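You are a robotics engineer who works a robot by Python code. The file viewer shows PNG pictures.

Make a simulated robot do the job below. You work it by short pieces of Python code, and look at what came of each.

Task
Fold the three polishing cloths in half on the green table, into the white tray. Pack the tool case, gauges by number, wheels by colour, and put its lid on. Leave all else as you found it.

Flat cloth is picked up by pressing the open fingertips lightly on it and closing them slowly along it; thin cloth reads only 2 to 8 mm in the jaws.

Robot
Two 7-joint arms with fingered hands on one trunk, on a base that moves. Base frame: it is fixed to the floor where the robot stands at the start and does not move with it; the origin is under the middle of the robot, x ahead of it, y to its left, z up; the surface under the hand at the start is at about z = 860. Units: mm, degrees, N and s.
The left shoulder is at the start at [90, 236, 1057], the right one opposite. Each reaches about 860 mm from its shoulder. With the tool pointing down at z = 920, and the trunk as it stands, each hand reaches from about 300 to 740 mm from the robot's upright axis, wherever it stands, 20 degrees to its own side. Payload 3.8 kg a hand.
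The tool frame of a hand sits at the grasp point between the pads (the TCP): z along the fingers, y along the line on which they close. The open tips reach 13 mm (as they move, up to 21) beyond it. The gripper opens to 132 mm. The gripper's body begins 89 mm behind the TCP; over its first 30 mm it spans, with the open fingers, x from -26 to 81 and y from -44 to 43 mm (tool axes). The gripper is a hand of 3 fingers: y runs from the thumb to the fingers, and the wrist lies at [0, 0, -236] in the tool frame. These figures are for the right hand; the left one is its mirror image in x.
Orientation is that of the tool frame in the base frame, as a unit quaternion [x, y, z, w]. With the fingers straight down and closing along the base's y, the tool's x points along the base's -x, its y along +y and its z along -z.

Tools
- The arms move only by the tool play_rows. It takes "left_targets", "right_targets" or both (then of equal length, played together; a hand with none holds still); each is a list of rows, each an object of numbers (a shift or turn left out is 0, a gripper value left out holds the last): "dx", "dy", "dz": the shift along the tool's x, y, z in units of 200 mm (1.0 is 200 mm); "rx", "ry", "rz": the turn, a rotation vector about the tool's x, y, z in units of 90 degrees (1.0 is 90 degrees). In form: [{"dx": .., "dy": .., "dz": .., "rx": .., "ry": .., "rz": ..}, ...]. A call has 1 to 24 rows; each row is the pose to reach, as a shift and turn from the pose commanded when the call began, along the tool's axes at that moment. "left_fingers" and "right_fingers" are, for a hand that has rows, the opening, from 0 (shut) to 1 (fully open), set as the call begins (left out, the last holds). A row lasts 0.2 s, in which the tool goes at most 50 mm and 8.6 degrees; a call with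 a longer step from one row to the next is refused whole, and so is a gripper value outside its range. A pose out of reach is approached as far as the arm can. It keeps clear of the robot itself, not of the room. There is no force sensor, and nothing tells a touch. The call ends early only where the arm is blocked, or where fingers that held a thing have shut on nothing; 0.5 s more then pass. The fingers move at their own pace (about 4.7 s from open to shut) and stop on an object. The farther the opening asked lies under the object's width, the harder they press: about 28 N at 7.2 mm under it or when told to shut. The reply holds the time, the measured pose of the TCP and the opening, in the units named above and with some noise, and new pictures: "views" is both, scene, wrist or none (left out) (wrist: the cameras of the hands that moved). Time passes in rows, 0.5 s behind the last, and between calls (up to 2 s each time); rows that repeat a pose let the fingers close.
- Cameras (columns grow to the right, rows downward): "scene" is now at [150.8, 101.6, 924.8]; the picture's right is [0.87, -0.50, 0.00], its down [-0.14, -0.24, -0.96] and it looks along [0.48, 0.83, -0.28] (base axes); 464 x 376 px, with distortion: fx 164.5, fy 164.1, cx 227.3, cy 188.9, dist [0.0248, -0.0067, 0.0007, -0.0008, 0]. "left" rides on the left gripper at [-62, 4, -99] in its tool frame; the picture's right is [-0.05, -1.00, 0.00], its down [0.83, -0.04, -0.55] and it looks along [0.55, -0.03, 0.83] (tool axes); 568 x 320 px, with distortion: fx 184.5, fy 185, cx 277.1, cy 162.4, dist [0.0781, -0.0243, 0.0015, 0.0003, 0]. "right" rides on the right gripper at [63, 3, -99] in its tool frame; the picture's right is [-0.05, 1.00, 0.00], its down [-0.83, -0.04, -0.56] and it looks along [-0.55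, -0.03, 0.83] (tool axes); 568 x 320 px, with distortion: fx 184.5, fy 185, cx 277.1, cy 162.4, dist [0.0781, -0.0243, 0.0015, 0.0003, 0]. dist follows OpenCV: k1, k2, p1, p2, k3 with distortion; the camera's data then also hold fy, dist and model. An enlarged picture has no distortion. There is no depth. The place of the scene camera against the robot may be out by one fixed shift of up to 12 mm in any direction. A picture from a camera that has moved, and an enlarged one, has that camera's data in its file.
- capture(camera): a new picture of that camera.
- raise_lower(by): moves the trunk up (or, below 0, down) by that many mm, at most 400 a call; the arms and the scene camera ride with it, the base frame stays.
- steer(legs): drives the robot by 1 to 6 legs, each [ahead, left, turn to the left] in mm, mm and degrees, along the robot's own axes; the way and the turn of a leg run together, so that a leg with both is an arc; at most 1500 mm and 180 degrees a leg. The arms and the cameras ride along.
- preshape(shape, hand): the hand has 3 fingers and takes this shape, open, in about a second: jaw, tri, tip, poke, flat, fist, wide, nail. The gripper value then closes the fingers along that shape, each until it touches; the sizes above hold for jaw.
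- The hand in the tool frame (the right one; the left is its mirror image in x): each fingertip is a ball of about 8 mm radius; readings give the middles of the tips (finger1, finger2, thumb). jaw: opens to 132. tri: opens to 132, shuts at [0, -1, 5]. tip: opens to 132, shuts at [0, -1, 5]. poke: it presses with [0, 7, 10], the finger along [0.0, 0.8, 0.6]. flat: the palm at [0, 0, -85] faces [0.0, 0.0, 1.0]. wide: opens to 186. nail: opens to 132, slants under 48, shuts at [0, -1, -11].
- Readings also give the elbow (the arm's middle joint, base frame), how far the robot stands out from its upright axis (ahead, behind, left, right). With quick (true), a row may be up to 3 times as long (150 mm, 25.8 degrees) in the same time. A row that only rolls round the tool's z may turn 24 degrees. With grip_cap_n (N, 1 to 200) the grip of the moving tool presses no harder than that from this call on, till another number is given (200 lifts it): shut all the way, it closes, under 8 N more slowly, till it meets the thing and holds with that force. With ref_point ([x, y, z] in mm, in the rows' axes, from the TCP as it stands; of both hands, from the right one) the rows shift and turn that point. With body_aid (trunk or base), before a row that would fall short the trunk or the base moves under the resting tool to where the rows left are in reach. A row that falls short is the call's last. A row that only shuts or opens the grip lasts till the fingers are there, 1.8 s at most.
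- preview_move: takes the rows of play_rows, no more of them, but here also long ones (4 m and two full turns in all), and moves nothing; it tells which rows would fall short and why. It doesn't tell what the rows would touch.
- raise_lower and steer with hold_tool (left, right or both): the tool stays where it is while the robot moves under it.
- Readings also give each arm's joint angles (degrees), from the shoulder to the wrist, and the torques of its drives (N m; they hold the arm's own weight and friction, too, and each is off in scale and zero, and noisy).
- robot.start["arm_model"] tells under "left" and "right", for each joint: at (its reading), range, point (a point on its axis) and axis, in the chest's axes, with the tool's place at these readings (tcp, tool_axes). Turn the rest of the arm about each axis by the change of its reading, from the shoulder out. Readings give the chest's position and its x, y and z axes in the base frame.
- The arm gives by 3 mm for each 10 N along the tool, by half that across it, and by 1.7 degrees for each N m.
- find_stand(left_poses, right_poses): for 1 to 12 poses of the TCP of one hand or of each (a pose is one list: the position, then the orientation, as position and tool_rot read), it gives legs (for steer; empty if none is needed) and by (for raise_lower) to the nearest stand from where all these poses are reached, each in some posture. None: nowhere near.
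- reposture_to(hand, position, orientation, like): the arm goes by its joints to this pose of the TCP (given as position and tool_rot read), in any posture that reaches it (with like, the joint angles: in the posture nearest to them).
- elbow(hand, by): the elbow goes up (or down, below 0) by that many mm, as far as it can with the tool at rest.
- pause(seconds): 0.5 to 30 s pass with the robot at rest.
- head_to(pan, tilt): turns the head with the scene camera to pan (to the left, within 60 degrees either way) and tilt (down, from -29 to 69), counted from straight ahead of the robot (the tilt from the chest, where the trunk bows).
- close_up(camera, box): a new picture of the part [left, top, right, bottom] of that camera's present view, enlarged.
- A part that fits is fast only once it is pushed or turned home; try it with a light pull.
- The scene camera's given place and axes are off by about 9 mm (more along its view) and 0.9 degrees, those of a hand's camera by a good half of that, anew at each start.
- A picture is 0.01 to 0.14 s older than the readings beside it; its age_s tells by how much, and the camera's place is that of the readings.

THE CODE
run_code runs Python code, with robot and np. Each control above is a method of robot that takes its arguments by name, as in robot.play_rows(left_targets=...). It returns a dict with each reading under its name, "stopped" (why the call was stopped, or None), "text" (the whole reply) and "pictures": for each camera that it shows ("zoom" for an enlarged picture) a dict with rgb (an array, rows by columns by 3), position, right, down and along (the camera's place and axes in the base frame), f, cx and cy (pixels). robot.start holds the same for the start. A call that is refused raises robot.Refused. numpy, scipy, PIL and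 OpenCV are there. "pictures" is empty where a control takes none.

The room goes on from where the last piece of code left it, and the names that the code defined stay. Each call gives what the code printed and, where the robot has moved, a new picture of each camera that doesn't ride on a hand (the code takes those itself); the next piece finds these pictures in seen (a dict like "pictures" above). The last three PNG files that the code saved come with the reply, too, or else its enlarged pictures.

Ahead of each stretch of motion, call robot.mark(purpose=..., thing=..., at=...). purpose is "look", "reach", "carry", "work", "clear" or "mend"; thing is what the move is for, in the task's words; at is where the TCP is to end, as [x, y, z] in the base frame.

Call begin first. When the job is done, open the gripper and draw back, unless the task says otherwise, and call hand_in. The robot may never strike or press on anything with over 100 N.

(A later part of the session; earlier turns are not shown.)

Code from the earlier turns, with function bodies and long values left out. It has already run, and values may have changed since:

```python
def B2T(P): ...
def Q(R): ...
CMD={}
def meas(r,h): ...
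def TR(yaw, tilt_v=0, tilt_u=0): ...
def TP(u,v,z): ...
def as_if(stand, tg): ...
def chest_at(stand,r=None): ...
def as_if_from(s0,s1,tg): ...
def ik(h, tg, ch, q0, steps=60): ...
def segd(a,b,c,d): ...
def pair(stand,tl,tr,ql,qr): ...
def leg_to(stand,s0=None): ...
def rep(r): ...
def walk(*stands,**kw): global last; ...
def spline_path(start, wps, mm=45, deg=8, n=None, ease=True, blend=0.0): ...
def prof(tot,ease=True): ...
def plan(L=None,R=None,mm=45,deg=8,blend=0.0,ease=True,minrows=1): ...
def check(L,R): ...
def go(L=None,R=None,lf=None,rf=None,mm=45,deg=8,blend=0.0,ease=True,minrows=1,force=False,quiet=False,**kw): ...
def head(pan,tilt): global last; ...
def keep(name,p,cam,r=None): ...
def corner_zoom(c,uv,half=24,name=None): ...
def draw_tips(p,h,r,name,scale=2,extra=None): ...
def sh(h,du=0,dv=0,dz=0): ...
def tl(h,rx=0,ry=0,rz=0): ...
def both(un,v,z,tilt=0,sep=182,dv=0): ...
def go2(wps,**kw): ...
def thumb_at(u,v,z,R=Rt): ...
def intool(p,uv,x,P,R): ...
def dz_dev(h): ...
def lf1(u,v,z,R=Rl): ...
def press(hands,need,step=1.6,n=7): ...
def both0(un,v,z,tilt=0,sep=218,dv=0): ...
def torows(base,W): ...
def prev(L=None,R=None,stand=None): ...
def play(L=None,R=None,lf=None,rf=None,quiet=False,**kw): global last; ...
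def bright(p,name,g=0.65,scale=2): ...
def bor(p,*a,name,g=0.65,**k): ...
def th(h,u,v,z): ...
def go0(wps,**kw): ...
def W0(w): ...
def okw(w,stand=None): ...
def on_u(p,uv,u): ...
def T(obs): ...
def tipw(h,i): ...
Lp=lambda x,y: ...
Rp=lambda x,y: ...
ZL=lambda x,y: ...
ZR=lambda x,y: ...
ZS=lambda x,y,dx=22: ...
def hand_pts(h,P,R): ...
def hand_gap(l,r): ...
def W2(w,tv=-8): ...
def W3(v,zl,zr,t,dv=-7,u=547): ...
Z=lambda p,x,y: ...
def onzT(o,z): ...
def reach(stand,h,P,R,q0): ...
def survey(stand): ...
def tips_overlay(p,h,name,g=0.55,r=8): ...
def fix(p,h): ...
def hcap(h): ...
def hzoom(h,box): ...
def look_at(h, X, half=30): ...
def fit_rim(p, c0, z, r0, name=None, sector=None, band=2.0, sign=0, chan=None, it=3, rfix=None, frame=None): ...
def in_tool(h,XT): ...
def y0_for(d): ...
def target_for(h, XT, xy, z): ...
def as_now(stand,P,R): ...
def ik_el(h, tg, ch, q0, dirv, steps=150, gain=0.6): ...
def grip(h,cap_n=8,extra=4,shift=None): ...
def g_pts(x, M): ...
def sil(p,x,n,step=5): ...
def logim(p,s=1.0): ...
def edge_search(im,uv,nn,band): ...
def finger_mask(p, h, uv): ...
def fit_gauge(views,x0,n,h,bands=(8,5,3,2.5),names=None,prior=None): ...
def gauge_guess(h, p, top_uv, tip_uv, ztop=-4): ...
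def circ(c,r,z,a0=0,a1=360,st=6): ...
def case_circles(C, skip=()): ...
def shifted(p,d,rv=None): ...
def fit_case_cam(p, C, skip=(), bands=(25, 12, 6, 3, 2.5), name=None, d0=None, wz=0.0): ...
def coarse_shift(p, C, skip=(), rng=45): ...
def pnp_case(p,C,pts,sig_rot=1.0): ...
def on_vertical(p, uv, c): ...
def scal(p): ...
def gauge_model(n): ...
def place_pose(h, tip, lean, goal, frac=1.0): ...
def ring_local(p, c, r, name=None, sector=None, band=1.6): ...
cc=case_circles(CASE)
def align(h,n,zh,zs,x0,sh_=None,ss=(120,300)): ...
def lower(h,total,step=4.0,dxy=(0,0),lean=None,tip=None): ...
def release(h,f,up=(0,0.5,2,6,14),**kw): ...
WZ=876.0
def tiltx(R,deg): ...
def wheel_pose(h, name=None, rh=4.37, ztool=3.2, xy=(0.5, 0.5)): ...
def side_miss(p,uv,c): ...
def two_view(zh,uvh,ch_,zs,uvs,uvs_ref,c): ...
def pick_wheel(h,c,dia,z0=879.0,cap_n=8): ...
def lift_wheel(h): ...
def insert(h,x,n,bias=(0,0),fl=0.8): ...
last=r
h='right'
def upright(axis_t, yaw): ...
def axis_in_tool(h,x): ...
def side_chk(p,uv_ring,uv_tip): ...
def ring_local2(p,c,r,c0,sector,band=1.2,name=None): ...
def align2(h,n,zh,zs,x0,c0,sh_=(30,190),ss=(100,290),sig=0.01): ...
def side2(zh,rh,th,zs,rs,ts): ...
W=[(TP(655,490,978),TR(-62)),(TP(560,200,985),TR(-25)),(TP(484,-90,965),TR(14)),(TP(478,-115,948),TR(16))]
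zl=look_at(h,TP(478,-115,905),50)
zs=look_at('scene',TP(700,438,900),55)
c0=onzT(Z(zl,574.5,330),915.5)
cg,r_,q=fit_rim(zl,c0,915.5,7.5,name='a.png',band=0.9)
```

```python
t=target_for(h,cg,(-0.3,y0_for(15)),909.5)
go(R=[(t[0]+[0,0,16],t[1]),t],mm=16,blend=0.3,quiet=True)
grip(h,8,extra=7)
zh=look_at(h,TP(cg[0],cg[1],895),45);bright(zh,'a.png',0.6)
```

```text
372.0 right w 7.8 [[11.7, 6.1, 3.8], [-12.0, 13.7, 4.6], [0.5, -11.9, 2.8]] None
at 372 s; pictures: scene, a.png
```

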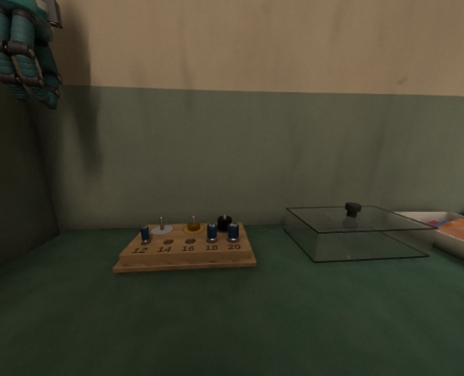

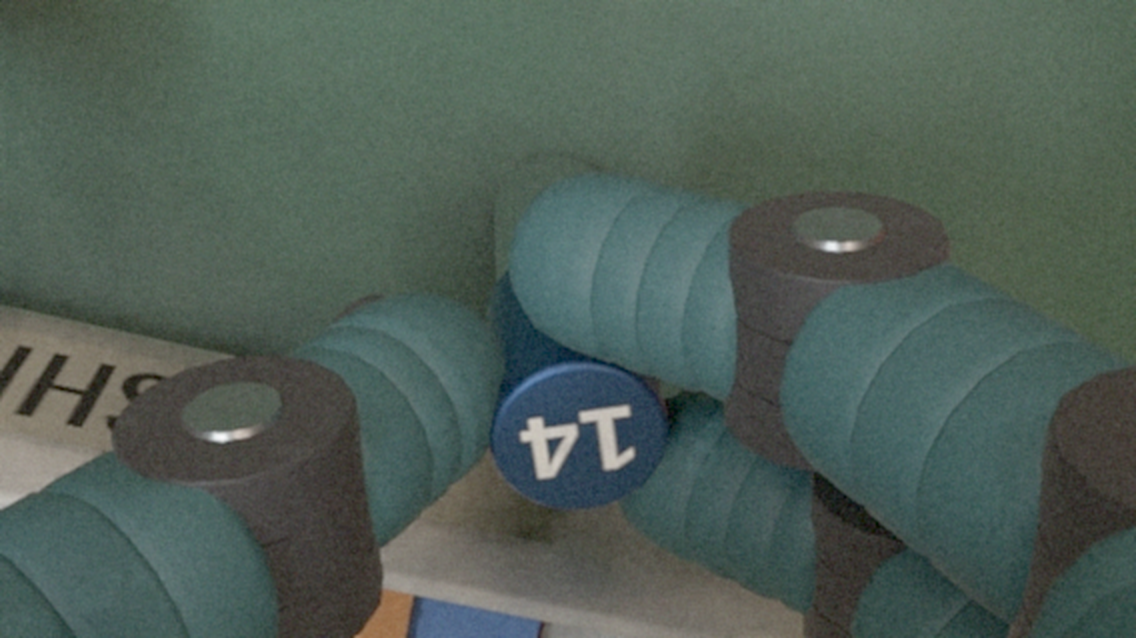

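```python
A=onzT(Z(zh,579,435),915.5);B=onzT(Z(zh,555,207),866.5);print(A,B,in_tool(h,A),in_tool(h,B))
tipt=in_tool(h,B);ax=tipt-in_tool(h,A);print(np.degrees(ax[:2]/49))
ax[0]*=0.5
RO=np.array([2.3,4.6])   # case as the right arm reckons it, minus CASE
Rg=upright(ax,-94);Pg=TP(*(cc[14][0]+RO),905)-Rg@tipt;print(B2T(Pg))
robot.mark(purpose='carry',thing='gauge 14',at=[float(v) for v in Pg-[0,0,26]])
P0,R0_=CMD[h]
W=[(P0+[0,0,35],R0_),(TP(484,-80,985),TR(10)),(TP(560,200,995),upright(ax,-45)),(TP(670,455,990),upright(ax,-90)),(Pg+[0,0,14],Rg),(Pg,Rg)]
go(R=W,mm=42,blend=0.35)
zh=look_at(h,TP(689,483,912),40);zs=look_at('scene',TP(687,479,912),24)
bright(zh,'a.png',0.6);bright(zs,'b.png',0.6);print(last['right_fingertips'])
```

```text
[ 475.2 -115.4  915.5] [ 476.3 -117.5  866.5] [-0.1  3.  -5.8] [-0.3  0.8 43.2]
[-0.3 -2.6]
[687.1 483.8 948.1]
t 376.3 stopped None stand [165.  366.8   9.9] chest [  -2.2  397.8 1175.5] head [-12.1, 13.9]
  left [ 699.   662.7 1149.8] cmd [ 699.1  661.8 1150.4] yaw 109.8 zax [ 0.  0. -1.] w 30.0 elbow [ 401.  692. 1391.] q [ 137   41 -135   55  -32   84   29]
  right [686.9 484.4 947.8] cmd [687.1 483.8 948.1] yaw -93.9 zax [ 0. -0. -1.] w 6.7 elbow [ 545.  229. 1263.] q [ 114   23 -102   65  114  -71   73]
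[[11.7, 6.1, 3.8], [-12.0, 13.7, 4.6], [-0.2, -11.3, 2.9]]
at 376 s; pictures: scene, a.png, b.png
```

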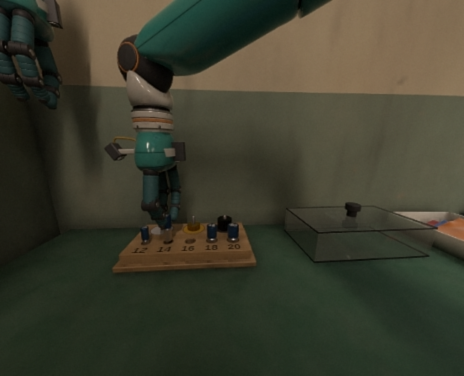

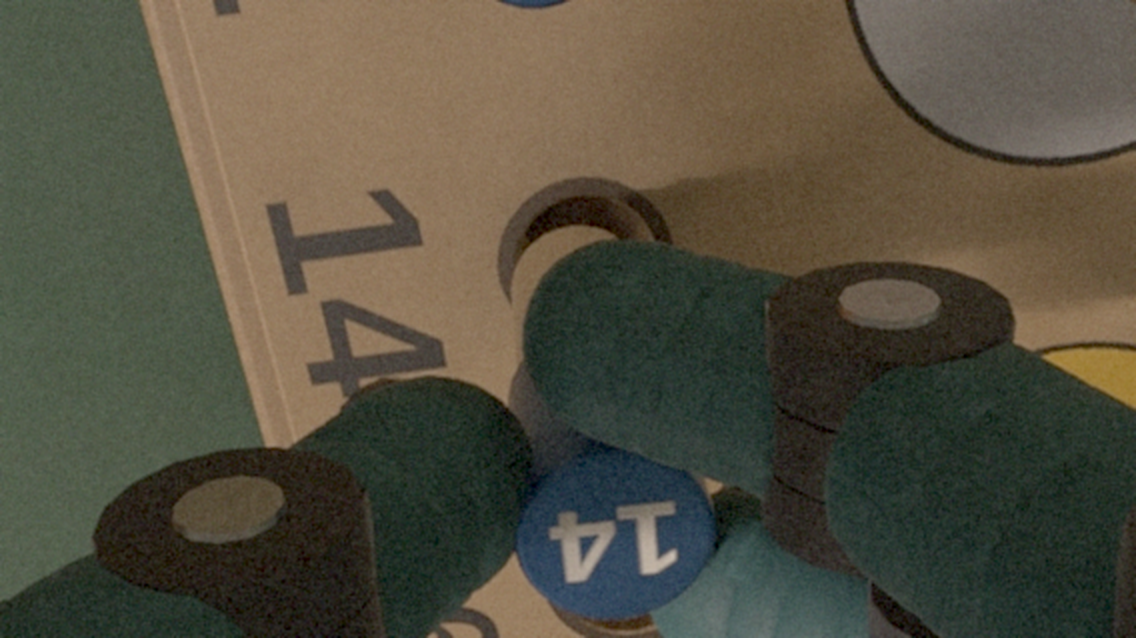

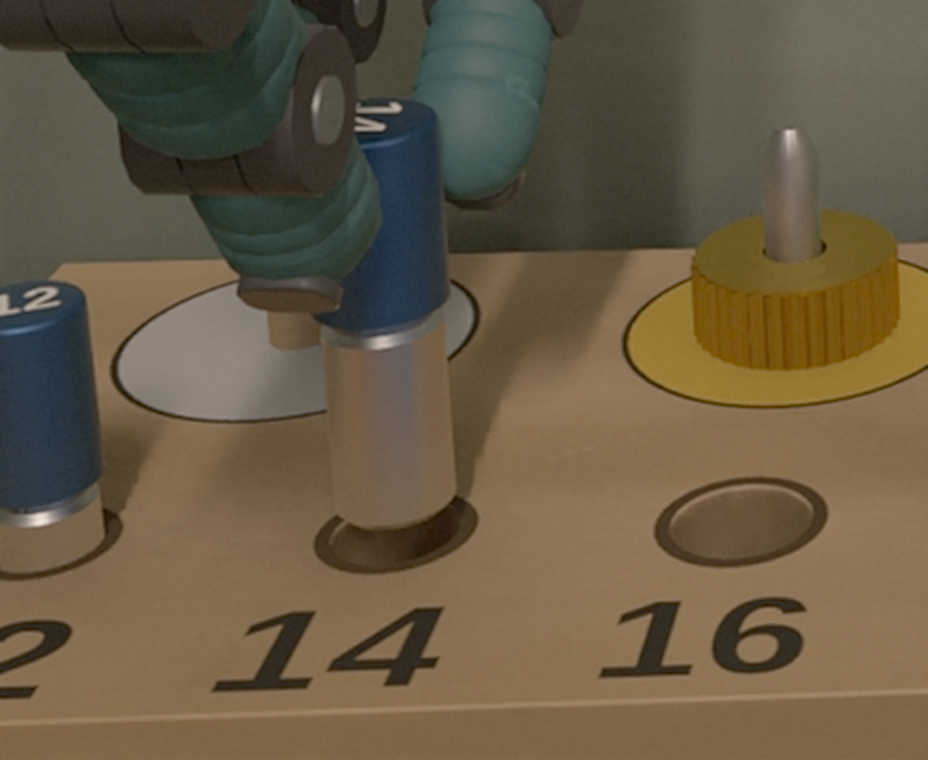

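```python
def side3(zh,rh,th,toph,zs,rs,ts,ms,Lm=24):
    Xr,n1,m1=side_chk(zh,rh,th);q=scal(zs);Xs,n2,m2=side_chk(q,rs,ts);A=np.array([n1,n2]);d=np.linalg.solve(A,[m1,m2])
    _,m1t=side_miss(zh,Z(zh,*toph)[1],Xr);_,m2t=side_miss(q,Z(q,*ms)[1],Xs)
    zt=on_vertical(q,Z(q,*ts)[1],Xs[:2]+d)[2];zm=on_vertical(q,Z(q,*ms)[1],Xs[:2]+d)[2]
    lean=np.linalg.solve(A,[(m1t-m1)/49,(m2t-m2)/(zm-zt)])
    print('ring',Xr,'miss',round(m1,2),round(m2,2),'offset',d.round(2),'lean',np.degrees(lean).round(1),'height %.1f'%(zt-897));return d,lean,zt-897
d,lean,hg=side3(zh,(586,259),(579,287),(617,531),zs,(396,533),(394.5,497),(384.5,330))
x,xr=align2(h,14,zh,zs,np.r_[onzT(Z(zh,586,259),897)[:2]+d,897+hg,lean],onzT(Z(zh,586,259),897),sh_=(30,190),ss=(100,290),sig=0.003)
```

```text
ring [691.4 483.1 897. ] miss -1.06 -0.12 offset [-1.1 -0.5] lean [ 0.8 -0.8] height 5.4
 ring seen at [691.2 483. ] inl 0.95
 ring seen at [687.4 478.8] inl 0.88
tip [686.1 478.4 901.5] lean deg [ 0.9 -1.8] inliers [(48, 0.9), (71, 0.68)]
offset from hole [-1.4 -0.4] height 4.4
at 376 s; pictures: c.png, a.png, b.png
```

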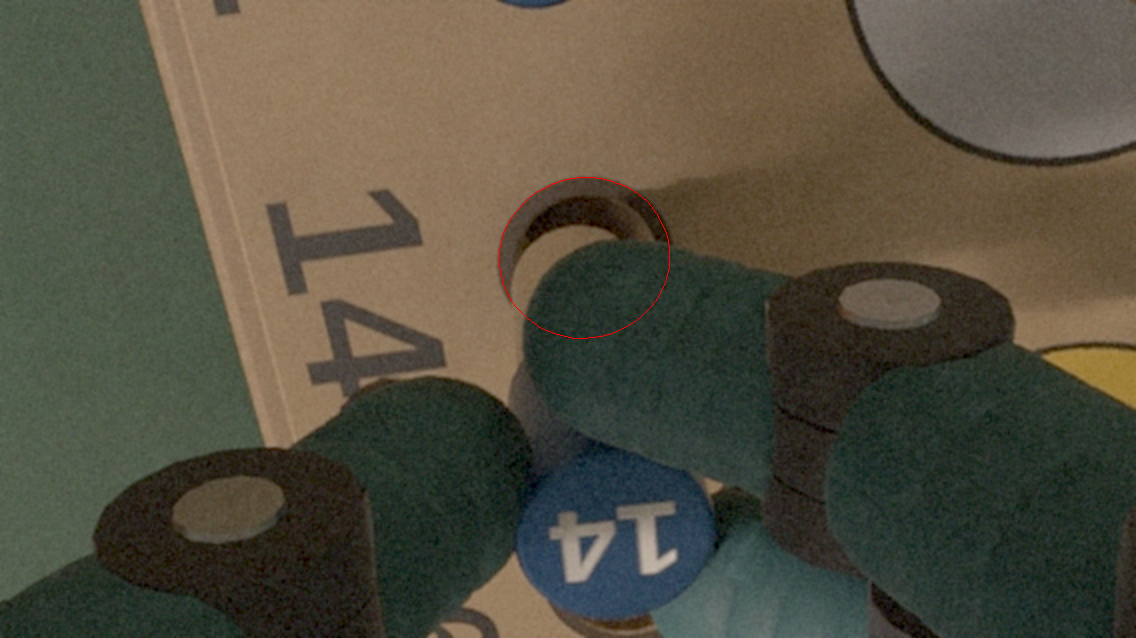

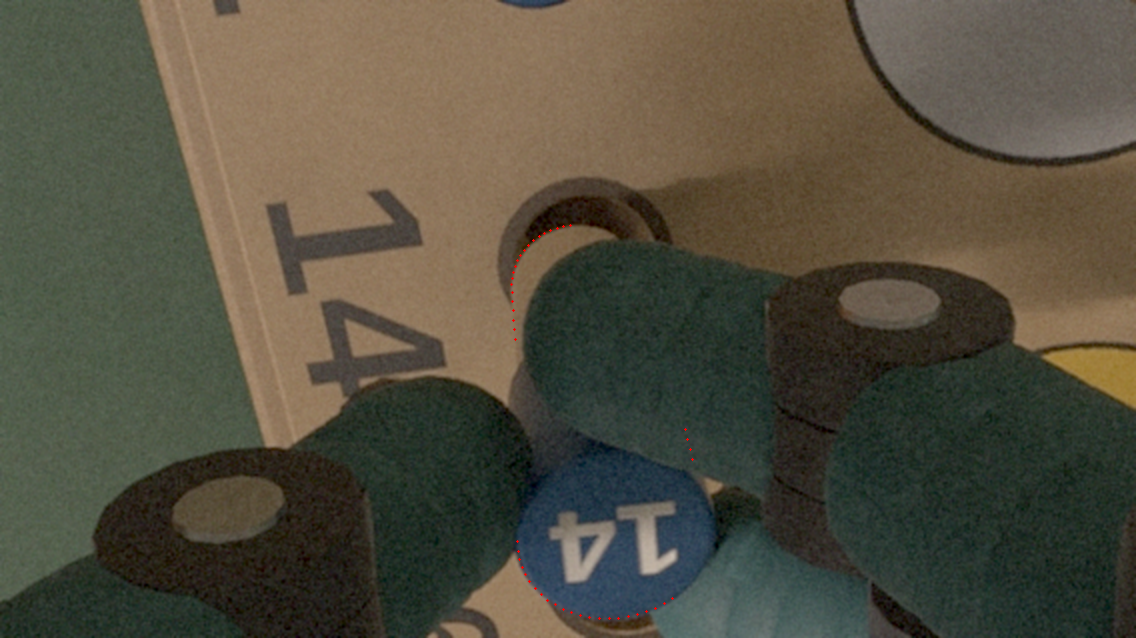

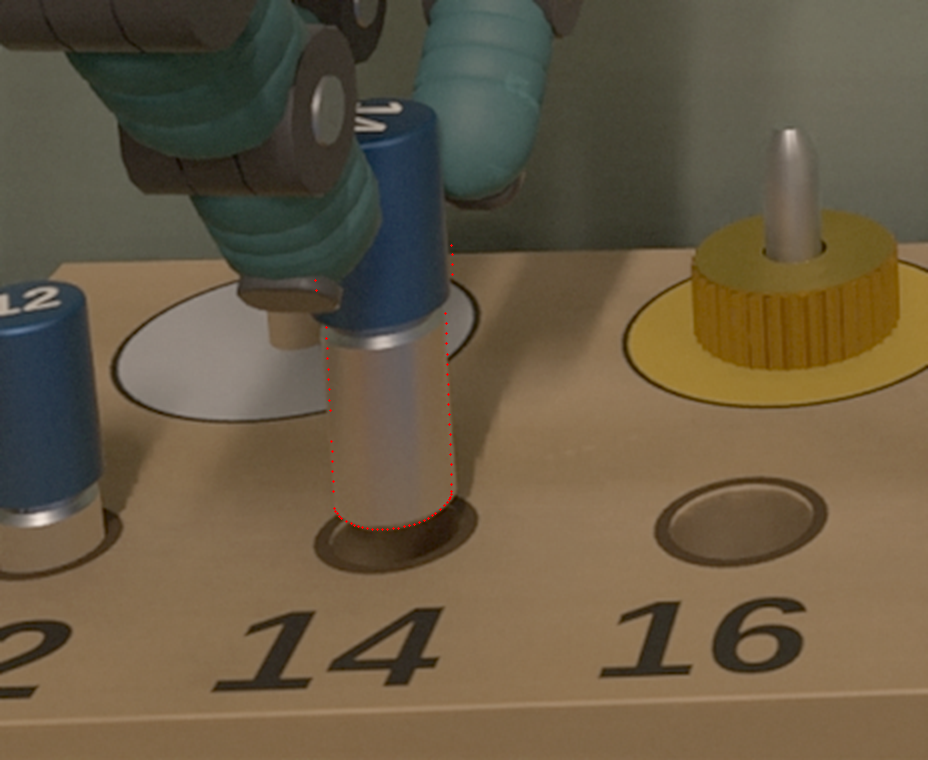

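```python
def insert2(h,d,lean,hg,tipt):
    key='L' if h=='left' else 'R';b=dz_dev(h);P,R=meas(last,h);tipn=B2T(P+R@tipt)
    P1,R1=place_pose(h,tipn,np.array(lean),tipn+np.r_[-np.array(d),0])
    dz=[max(hg-4,0.5),hg-1.5,hg+1.5,hg+4.5,hg+7.5]
    play(**{key:[(P1-[0,0,k],R1) for k in dz]},quiet=True)
    g=dz_dev(h);print('z %.1f give %.1f (before %.1f)'%(CMD[h][0][2],g,b),(B2T(meas(last,h)[0])-B2T(CMD[h][0])).round(1),last[h+'_width'],last['stopped'])
    return g<b+0.8
ok=insert2(h,(-1.1,-0.3),np.radians([0.7,-0.9]),4.6,tipt)
zh=look_at(h,TP(689,483,908),40);zs=look_at('scene',TP(687,479,912),24)
bright(zh,'a.png',0.6);bright(zs,'b.png',0.6)
```

```text
z 936.0 give -0.1 (before -0.3) [ 0.   0.8 -0.1] 7.0 None
at 378 s; pictures: scene, a.png, b.png
```

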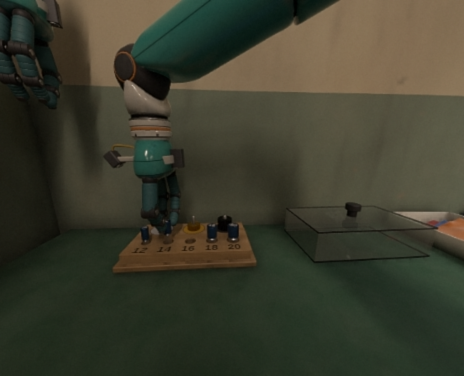

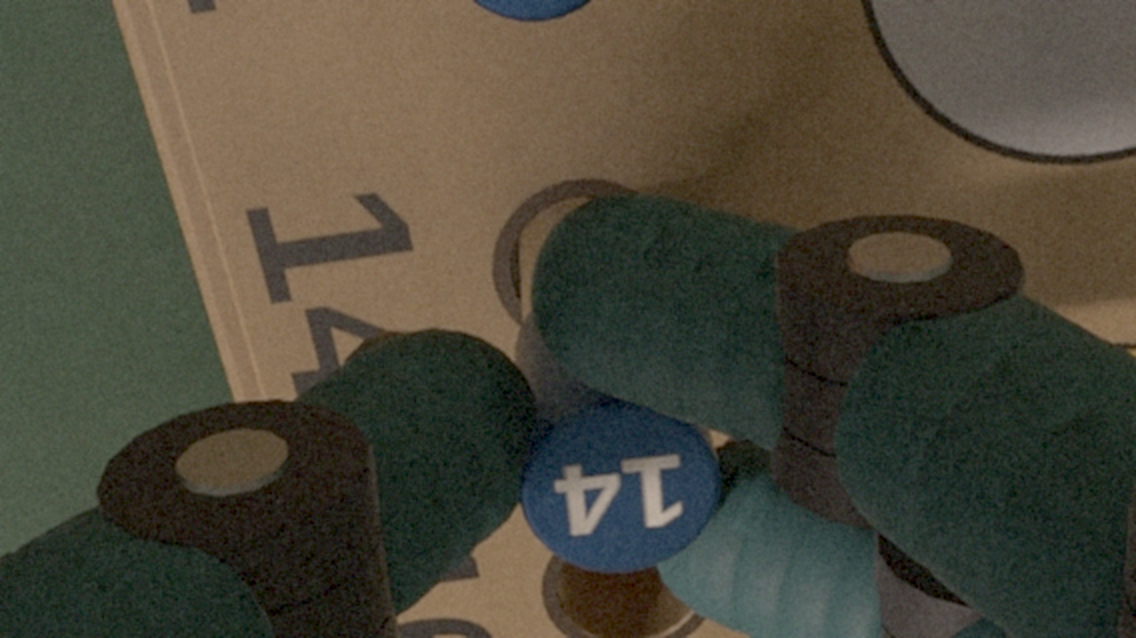

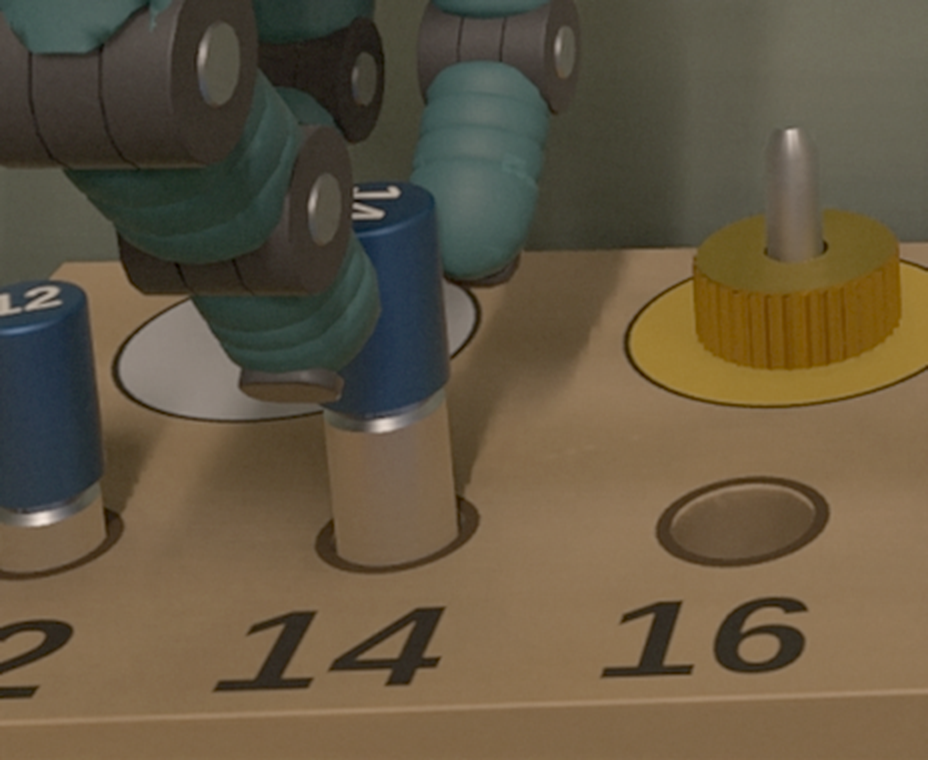

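```python
lower(h,11.7,3.0)
zs=look_at('scene',TP(687,490,912),24);bright(zs,'b.png',0.6)
```

```text
t 378.7 cmd z 924.3 give 0.6 (before -0.1) side [0.5 1.2] w 7.0 None
at 379 s; pictures: scene, b.png
```

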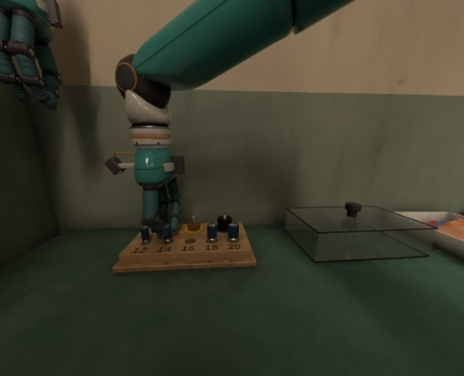

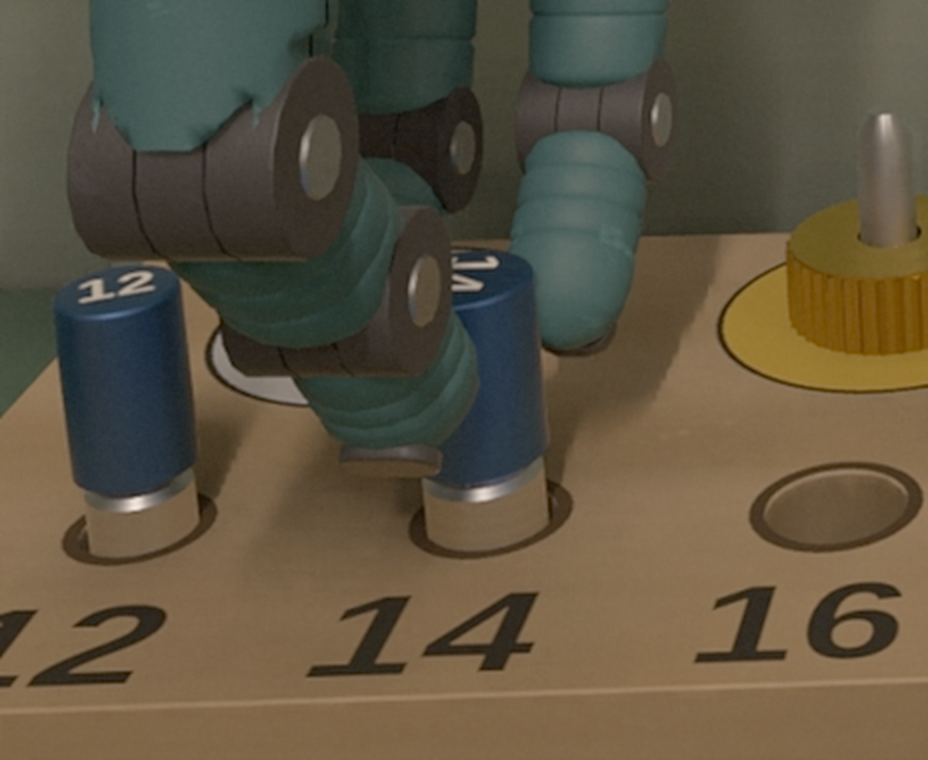

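```python
robot.mark(purpose='clear',thing='gauge 14',at=[float(v) for v in CMD[h][0]+[0,0,25]])
release(h,0.24,up=(0.6,1,2,8,26))
robot.mark(purpose='reach',thing='gauge 16',at=[float(v) for v in TP(460.5,-188.4,910)])
W=[(TP(660,450,978),TR(-92)),(TP(555,180,985),TR(-86)),(TP(468,-160,968),TR(-80)),(TP(461,-188.4,948),TR(-80))]
go(R=W,mm=45,blend=0.35)
zl=look_at(h,TP(461,-188.4,905),50);bright(zl,'a.png',0.6)
bright(hcap(h),'c.png',0.8)
zt=look_at(h,TP(530,-190,872),70);bright(zt,'b.png',0.7)
```

```text
t 385.1 stopped None stand [165.1 366.8   9.9] chest [  -2.   398.2 1175.4] head [-12.1, 13.9]
  left [ 699.2  663.3 1149.3] cmd [ 699.1  661.8 1150.4] yaw 109.8 zax [ 0.  0. -1.] w 30.0 elbow [ 402.  693. 1391.] q [ 137   41 -135   55  -32   84   29]
  right [ 461.3 -188.   948. ] cmd [ 461.  -188.4  948. ] yaw -80.1 zax [ 0. -0. -1.] w 32.2 elbow [ 168. -170. 1243.] q [ 110  139 -116  112   95  -78   -8]
at 385 s; pictures: scene, a.png, c.png, b.png
```

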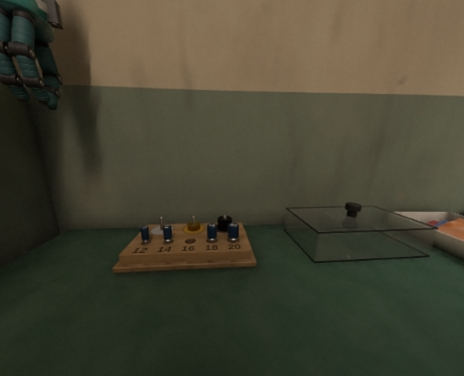

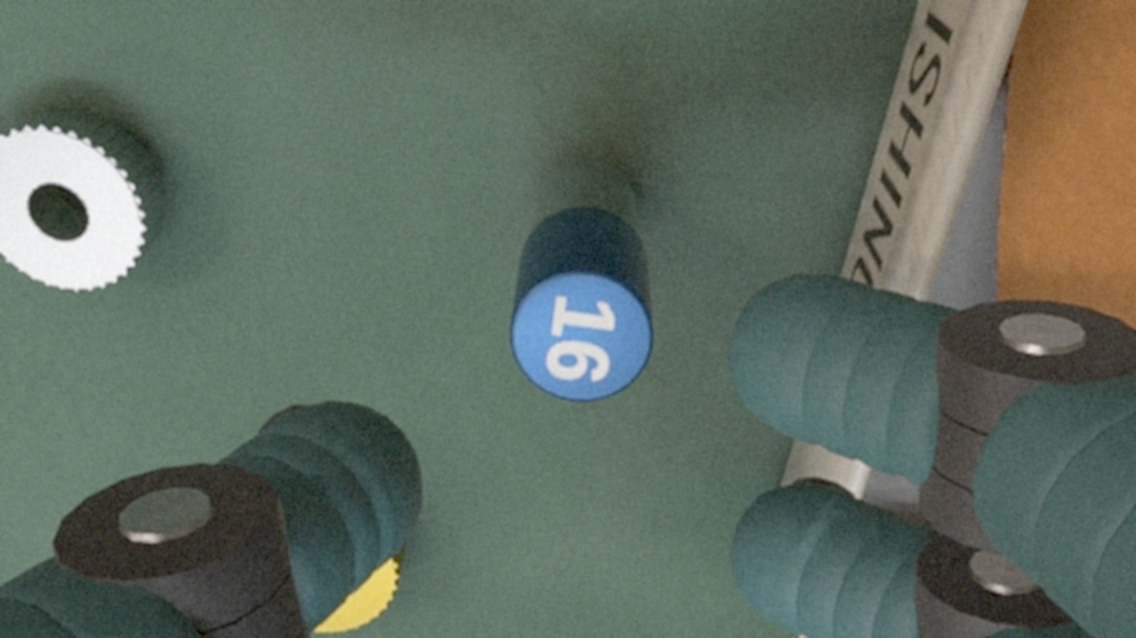

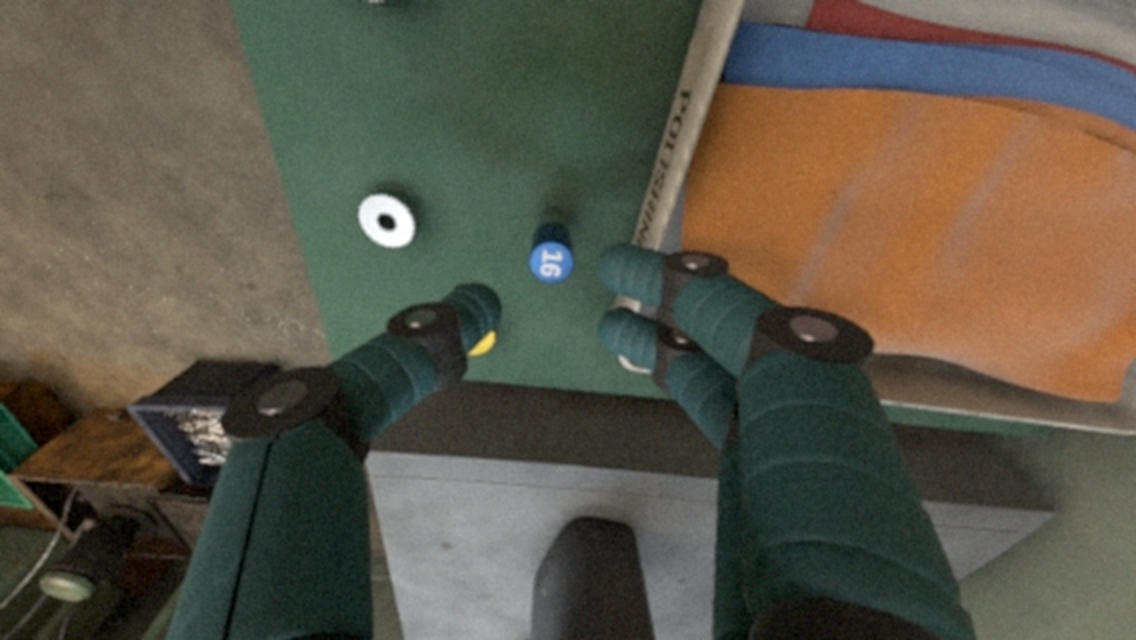

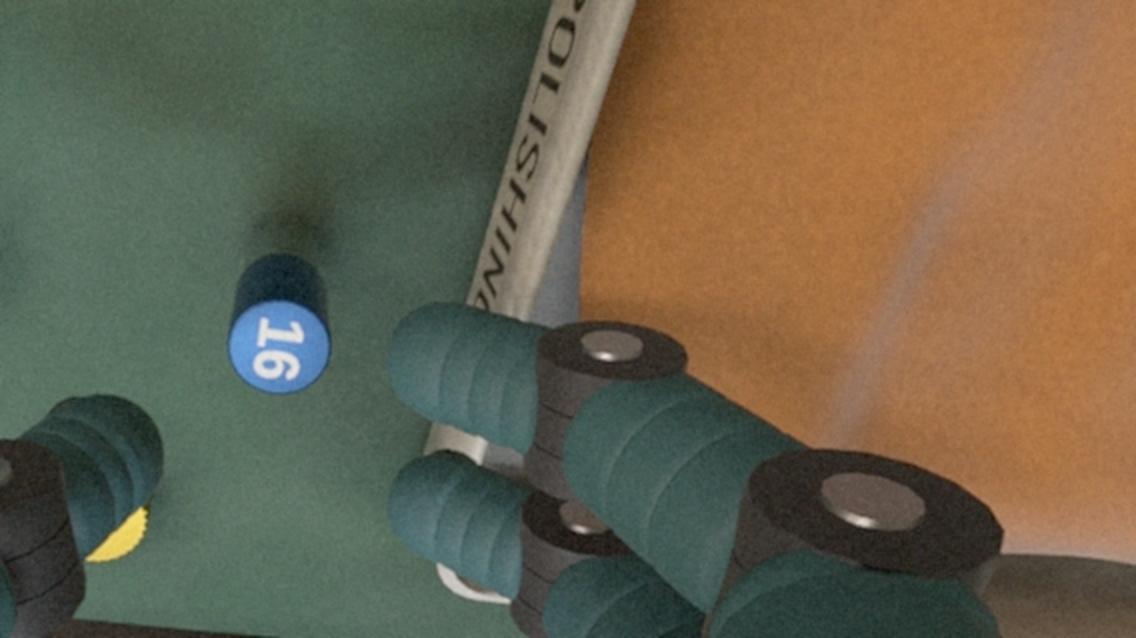

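```python
c0=onzT(Z(zl,581.5,337),915.5)
cg,r_,q=fit_rim(zl,c0,915.5,8.5,band=0.9);print(c0,cg,r_,q)
W2=onzT(Z(zl,58,211),WZ);print('white2',W2)
t=target_for(h,cg,(1.5,y0_for(17)+0.2),909.5)
go(R=[(t[0]+[0,0,16],t[1]),t],mm=16,blend=0.3,quiet=True)
grip(h,8,extra=7)
zh=look_at(h,TP(cg[0],cg[1],895),45);bright(zh,'a.png',0.6)
```

```text
[ 462.  -185.7  915.5] [ 461.9 -185.7  915.5] 8.230210592763873 0.9722222222222222
white2 [ 385.5 -192.8  876. ]
388.9 right w 7.8 [[12.0, 9.7, 5.4], [-12.2, 14.0, 6.1], [0.0, -13.1, 4.6]] None
at 389 s; pictures: scene, a.png
```

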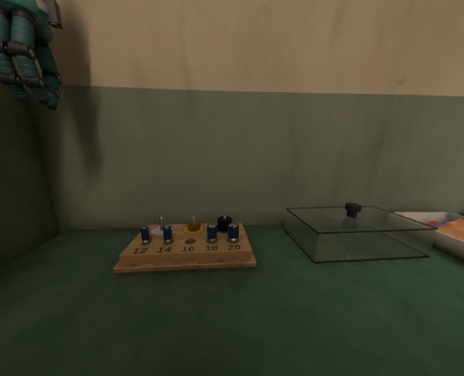

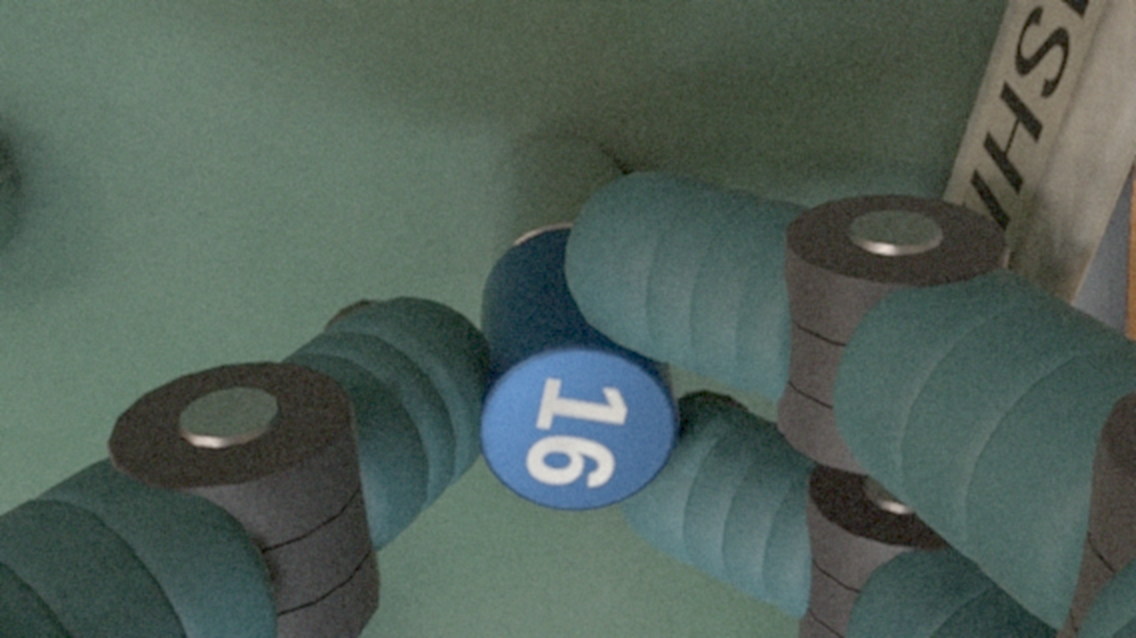

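```python
A=onzT(Z(zh,579.5,428),915.5);B=onzT(Z(zh,566,195),866.5);print(A,B,in_tool(h,A),in_tool(h,B))
tipt=in_tool(h,B);ax=tipt-in_tool(h,A);print(np.degrees(ax[:2]/49))
ax[0]*=0.5
RO=np.array([3.3,4.7])
Rg=upright(ax,-90);Pg=TP(*(cc[16][0]+RO),905.5)-Rg@tipt;print(B2T(Pg))
robot.mark(purpose='carry',thing='gauge 16',at=[float(v) for v in Pg-[0,0,24]])
P0,R0_=CMD[h]
W=[(P0+[0,0,35],R0_),(TP(468,-150,985),TR(-80)),(TP(555,180,995),upright(ax,-86)),(TP(668,420,992),Rg),(Pg+[0,0,16],Rg),(Pg,Rg)]
go(R=W,mm=42,blend=0.35)
zh=look_at(h,TP(690,442,912),40);zs=look_at('scene',TP(687,437.4,912),24)
bright(zh,'a.png',0.6);bright(zs,'b.png',0.6);print(last['right_fingertips'])
```

```text
[ 462.  -185.2  915.5] [ 461.  -185.   866.5] [ 1.5  2.9 -5.8] [ 2.2  1.8 43.2]
[ 0.7 -1.3]
[688.1 440.2 948.7]
t 393.4 stopped None stand [165.  366.8   9.9] chest [  -2.6  397.4 1175.9] head [-12.1, 13.9]
  left [ 698.7  663.2 1150.5] cmd [ 699.1  661.8 1150.4] yaw 109.8 zax [ 0.  0. -1.] w 30.0 elbow [ 400.  693. 1392.] q [ 136   41 -135   55  -31   84   29]
  right [687.2 441.7 948.9] cmd [688.1 440.2 948.7] yaw -89.9 zax [ 0. -0. -1.] w 8.1 elbow [ 557.  180. 1251.] q [108  31 -95  72 106 -75  70]
[[12.0, 9.7, 5.4], [-11.6, 13.0, 5.6], [0.0, -13.1, 4.6]]
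at 393 s; pictures: scene, a.png, b.png
```

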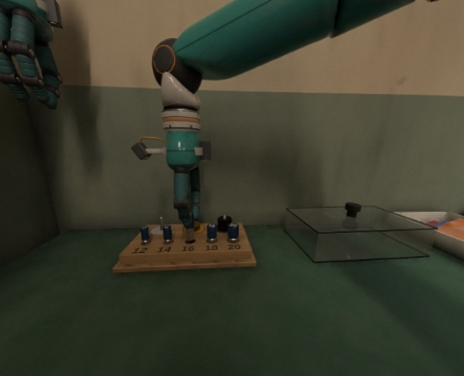

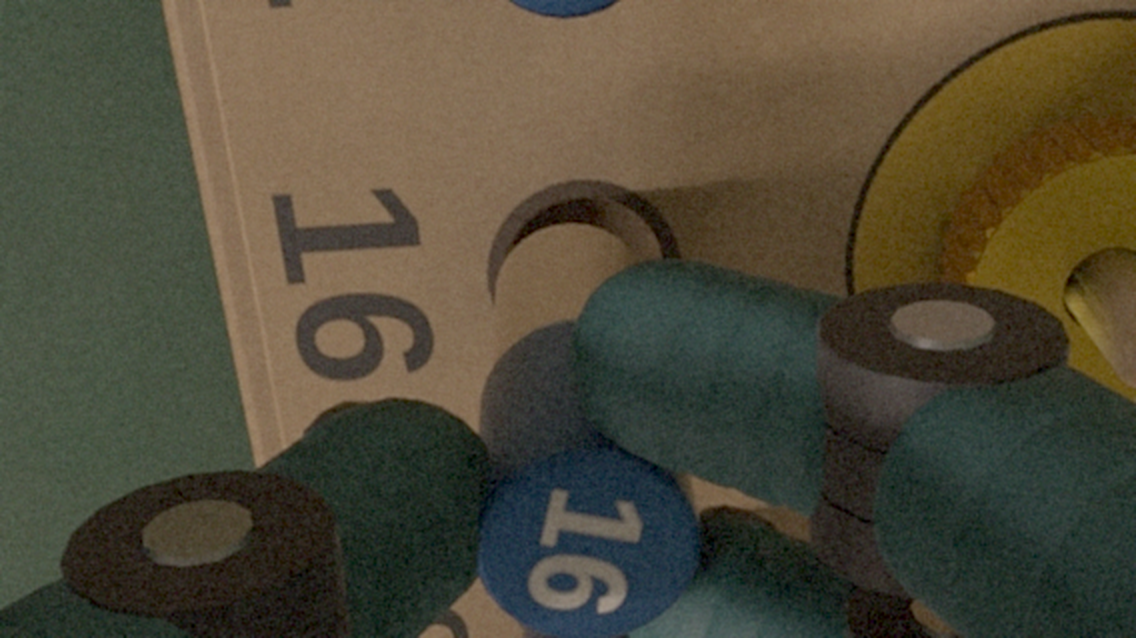

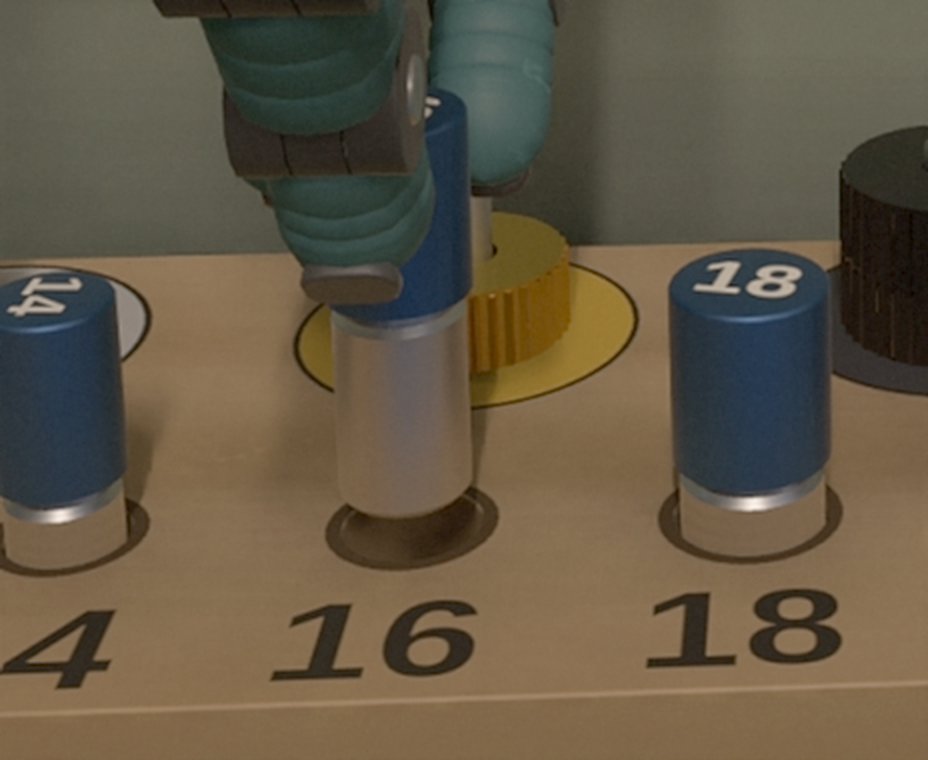

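```python
d,lean,hg=side3(zh,(584,270),(573,294),(588,544),zs,(412,525),(405,483),(400,315))
x,xr=align2(h,16,zh,zs,np.r_[onzT(Z(zh,584,270),897)[:2]+d,897+hg,lean],onzT(Z(zh,584,270),897),sh_=(20,190),ss=(100,290),sig=0.003)
```

```text
ring [691.2 441.1 897. ] miss -1.37 0.53 offset [-1.4  0.3] lean [-0. -1.] height 6.5
 ring seen at [691.1 440.9] inl 1.00
 ring seen at [687.7 437.4] inl 0.96
tip [685.9 438.  902.7] lean deg [ 0.2 -1.7] inliers [(50, 0.94), (69, 0.57)]
offset from hole [-1.6  0.6] height 5.7
at 393 s; pictures: c.png, a.png, b.png
```

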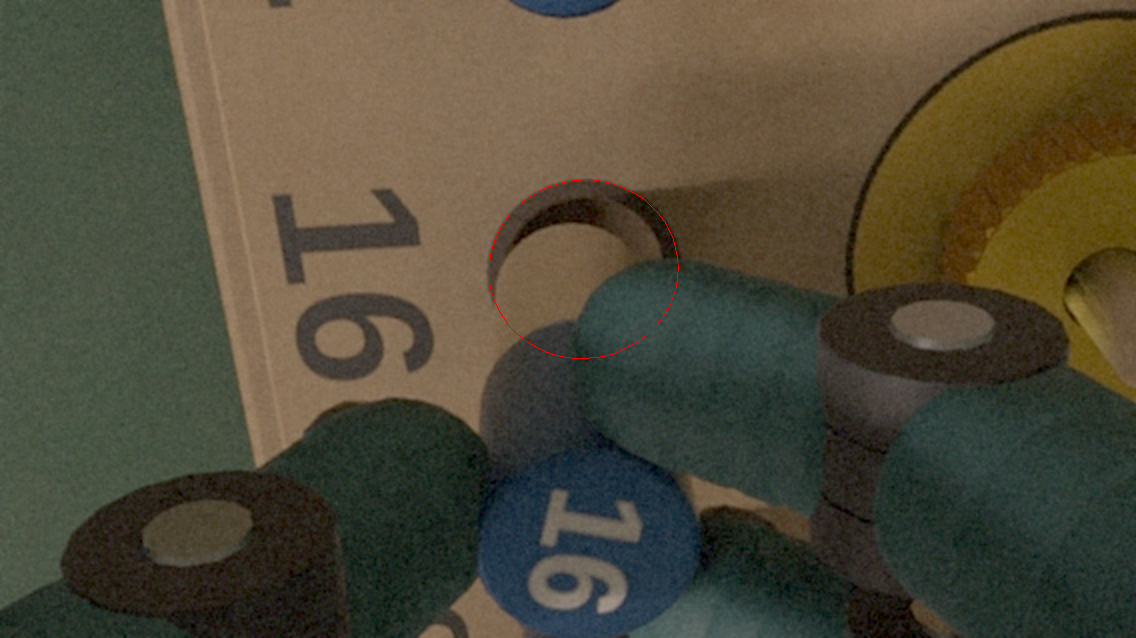

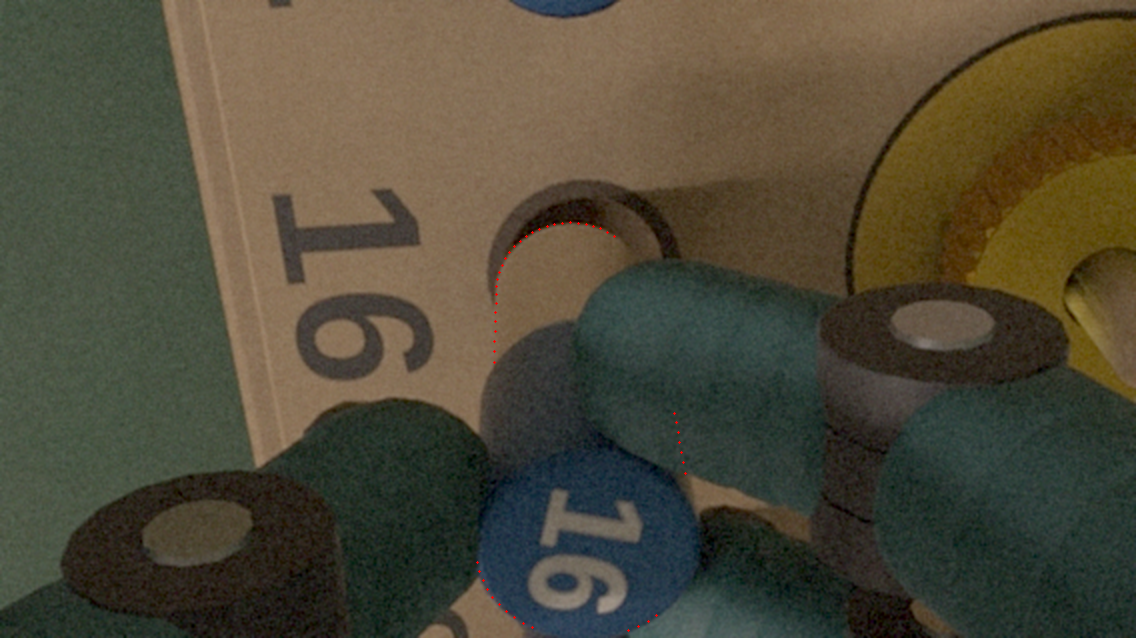

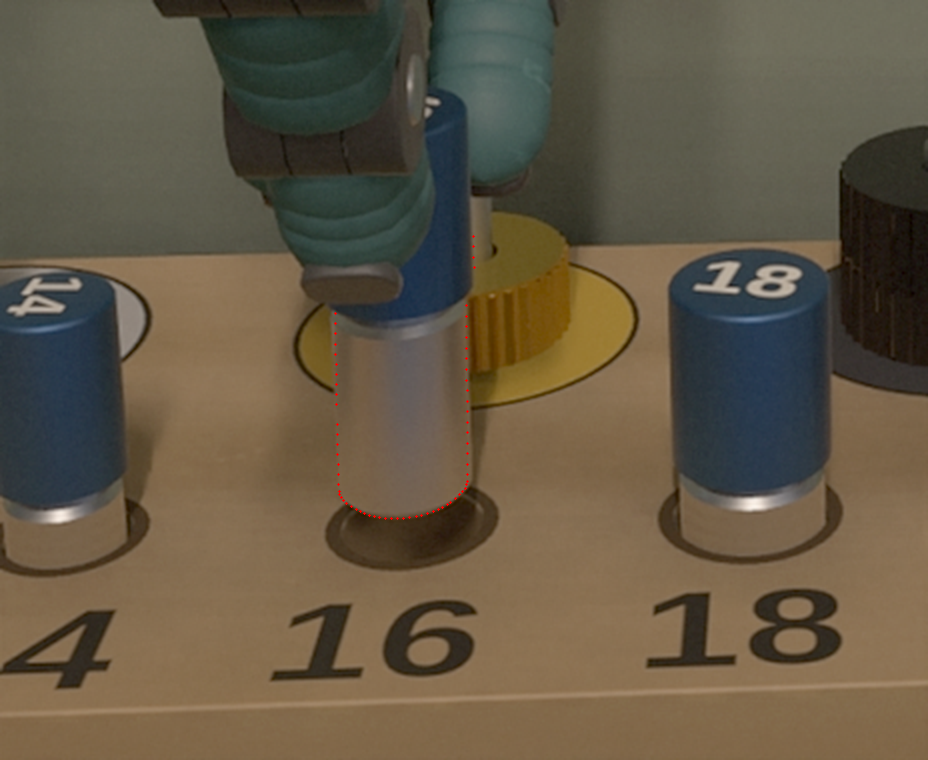

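```python
ok=insert2(h,(-1.0,0.1),np.radians([0.1,-1.0]),6.0,tipt)
zh=look_at(h,TP(690,442,908),40);zs=look_at('scene',TP(687,437.4,912),24)
bright(zh,'a.png',0.6);bright(zs,'b.png',0.6)
```

```text
z 935.2 give 0.1 (before 0.2) [0.3 0.8 0.1] 8.1 None
at 395 s; pictures: scene, a.png, b.png
```

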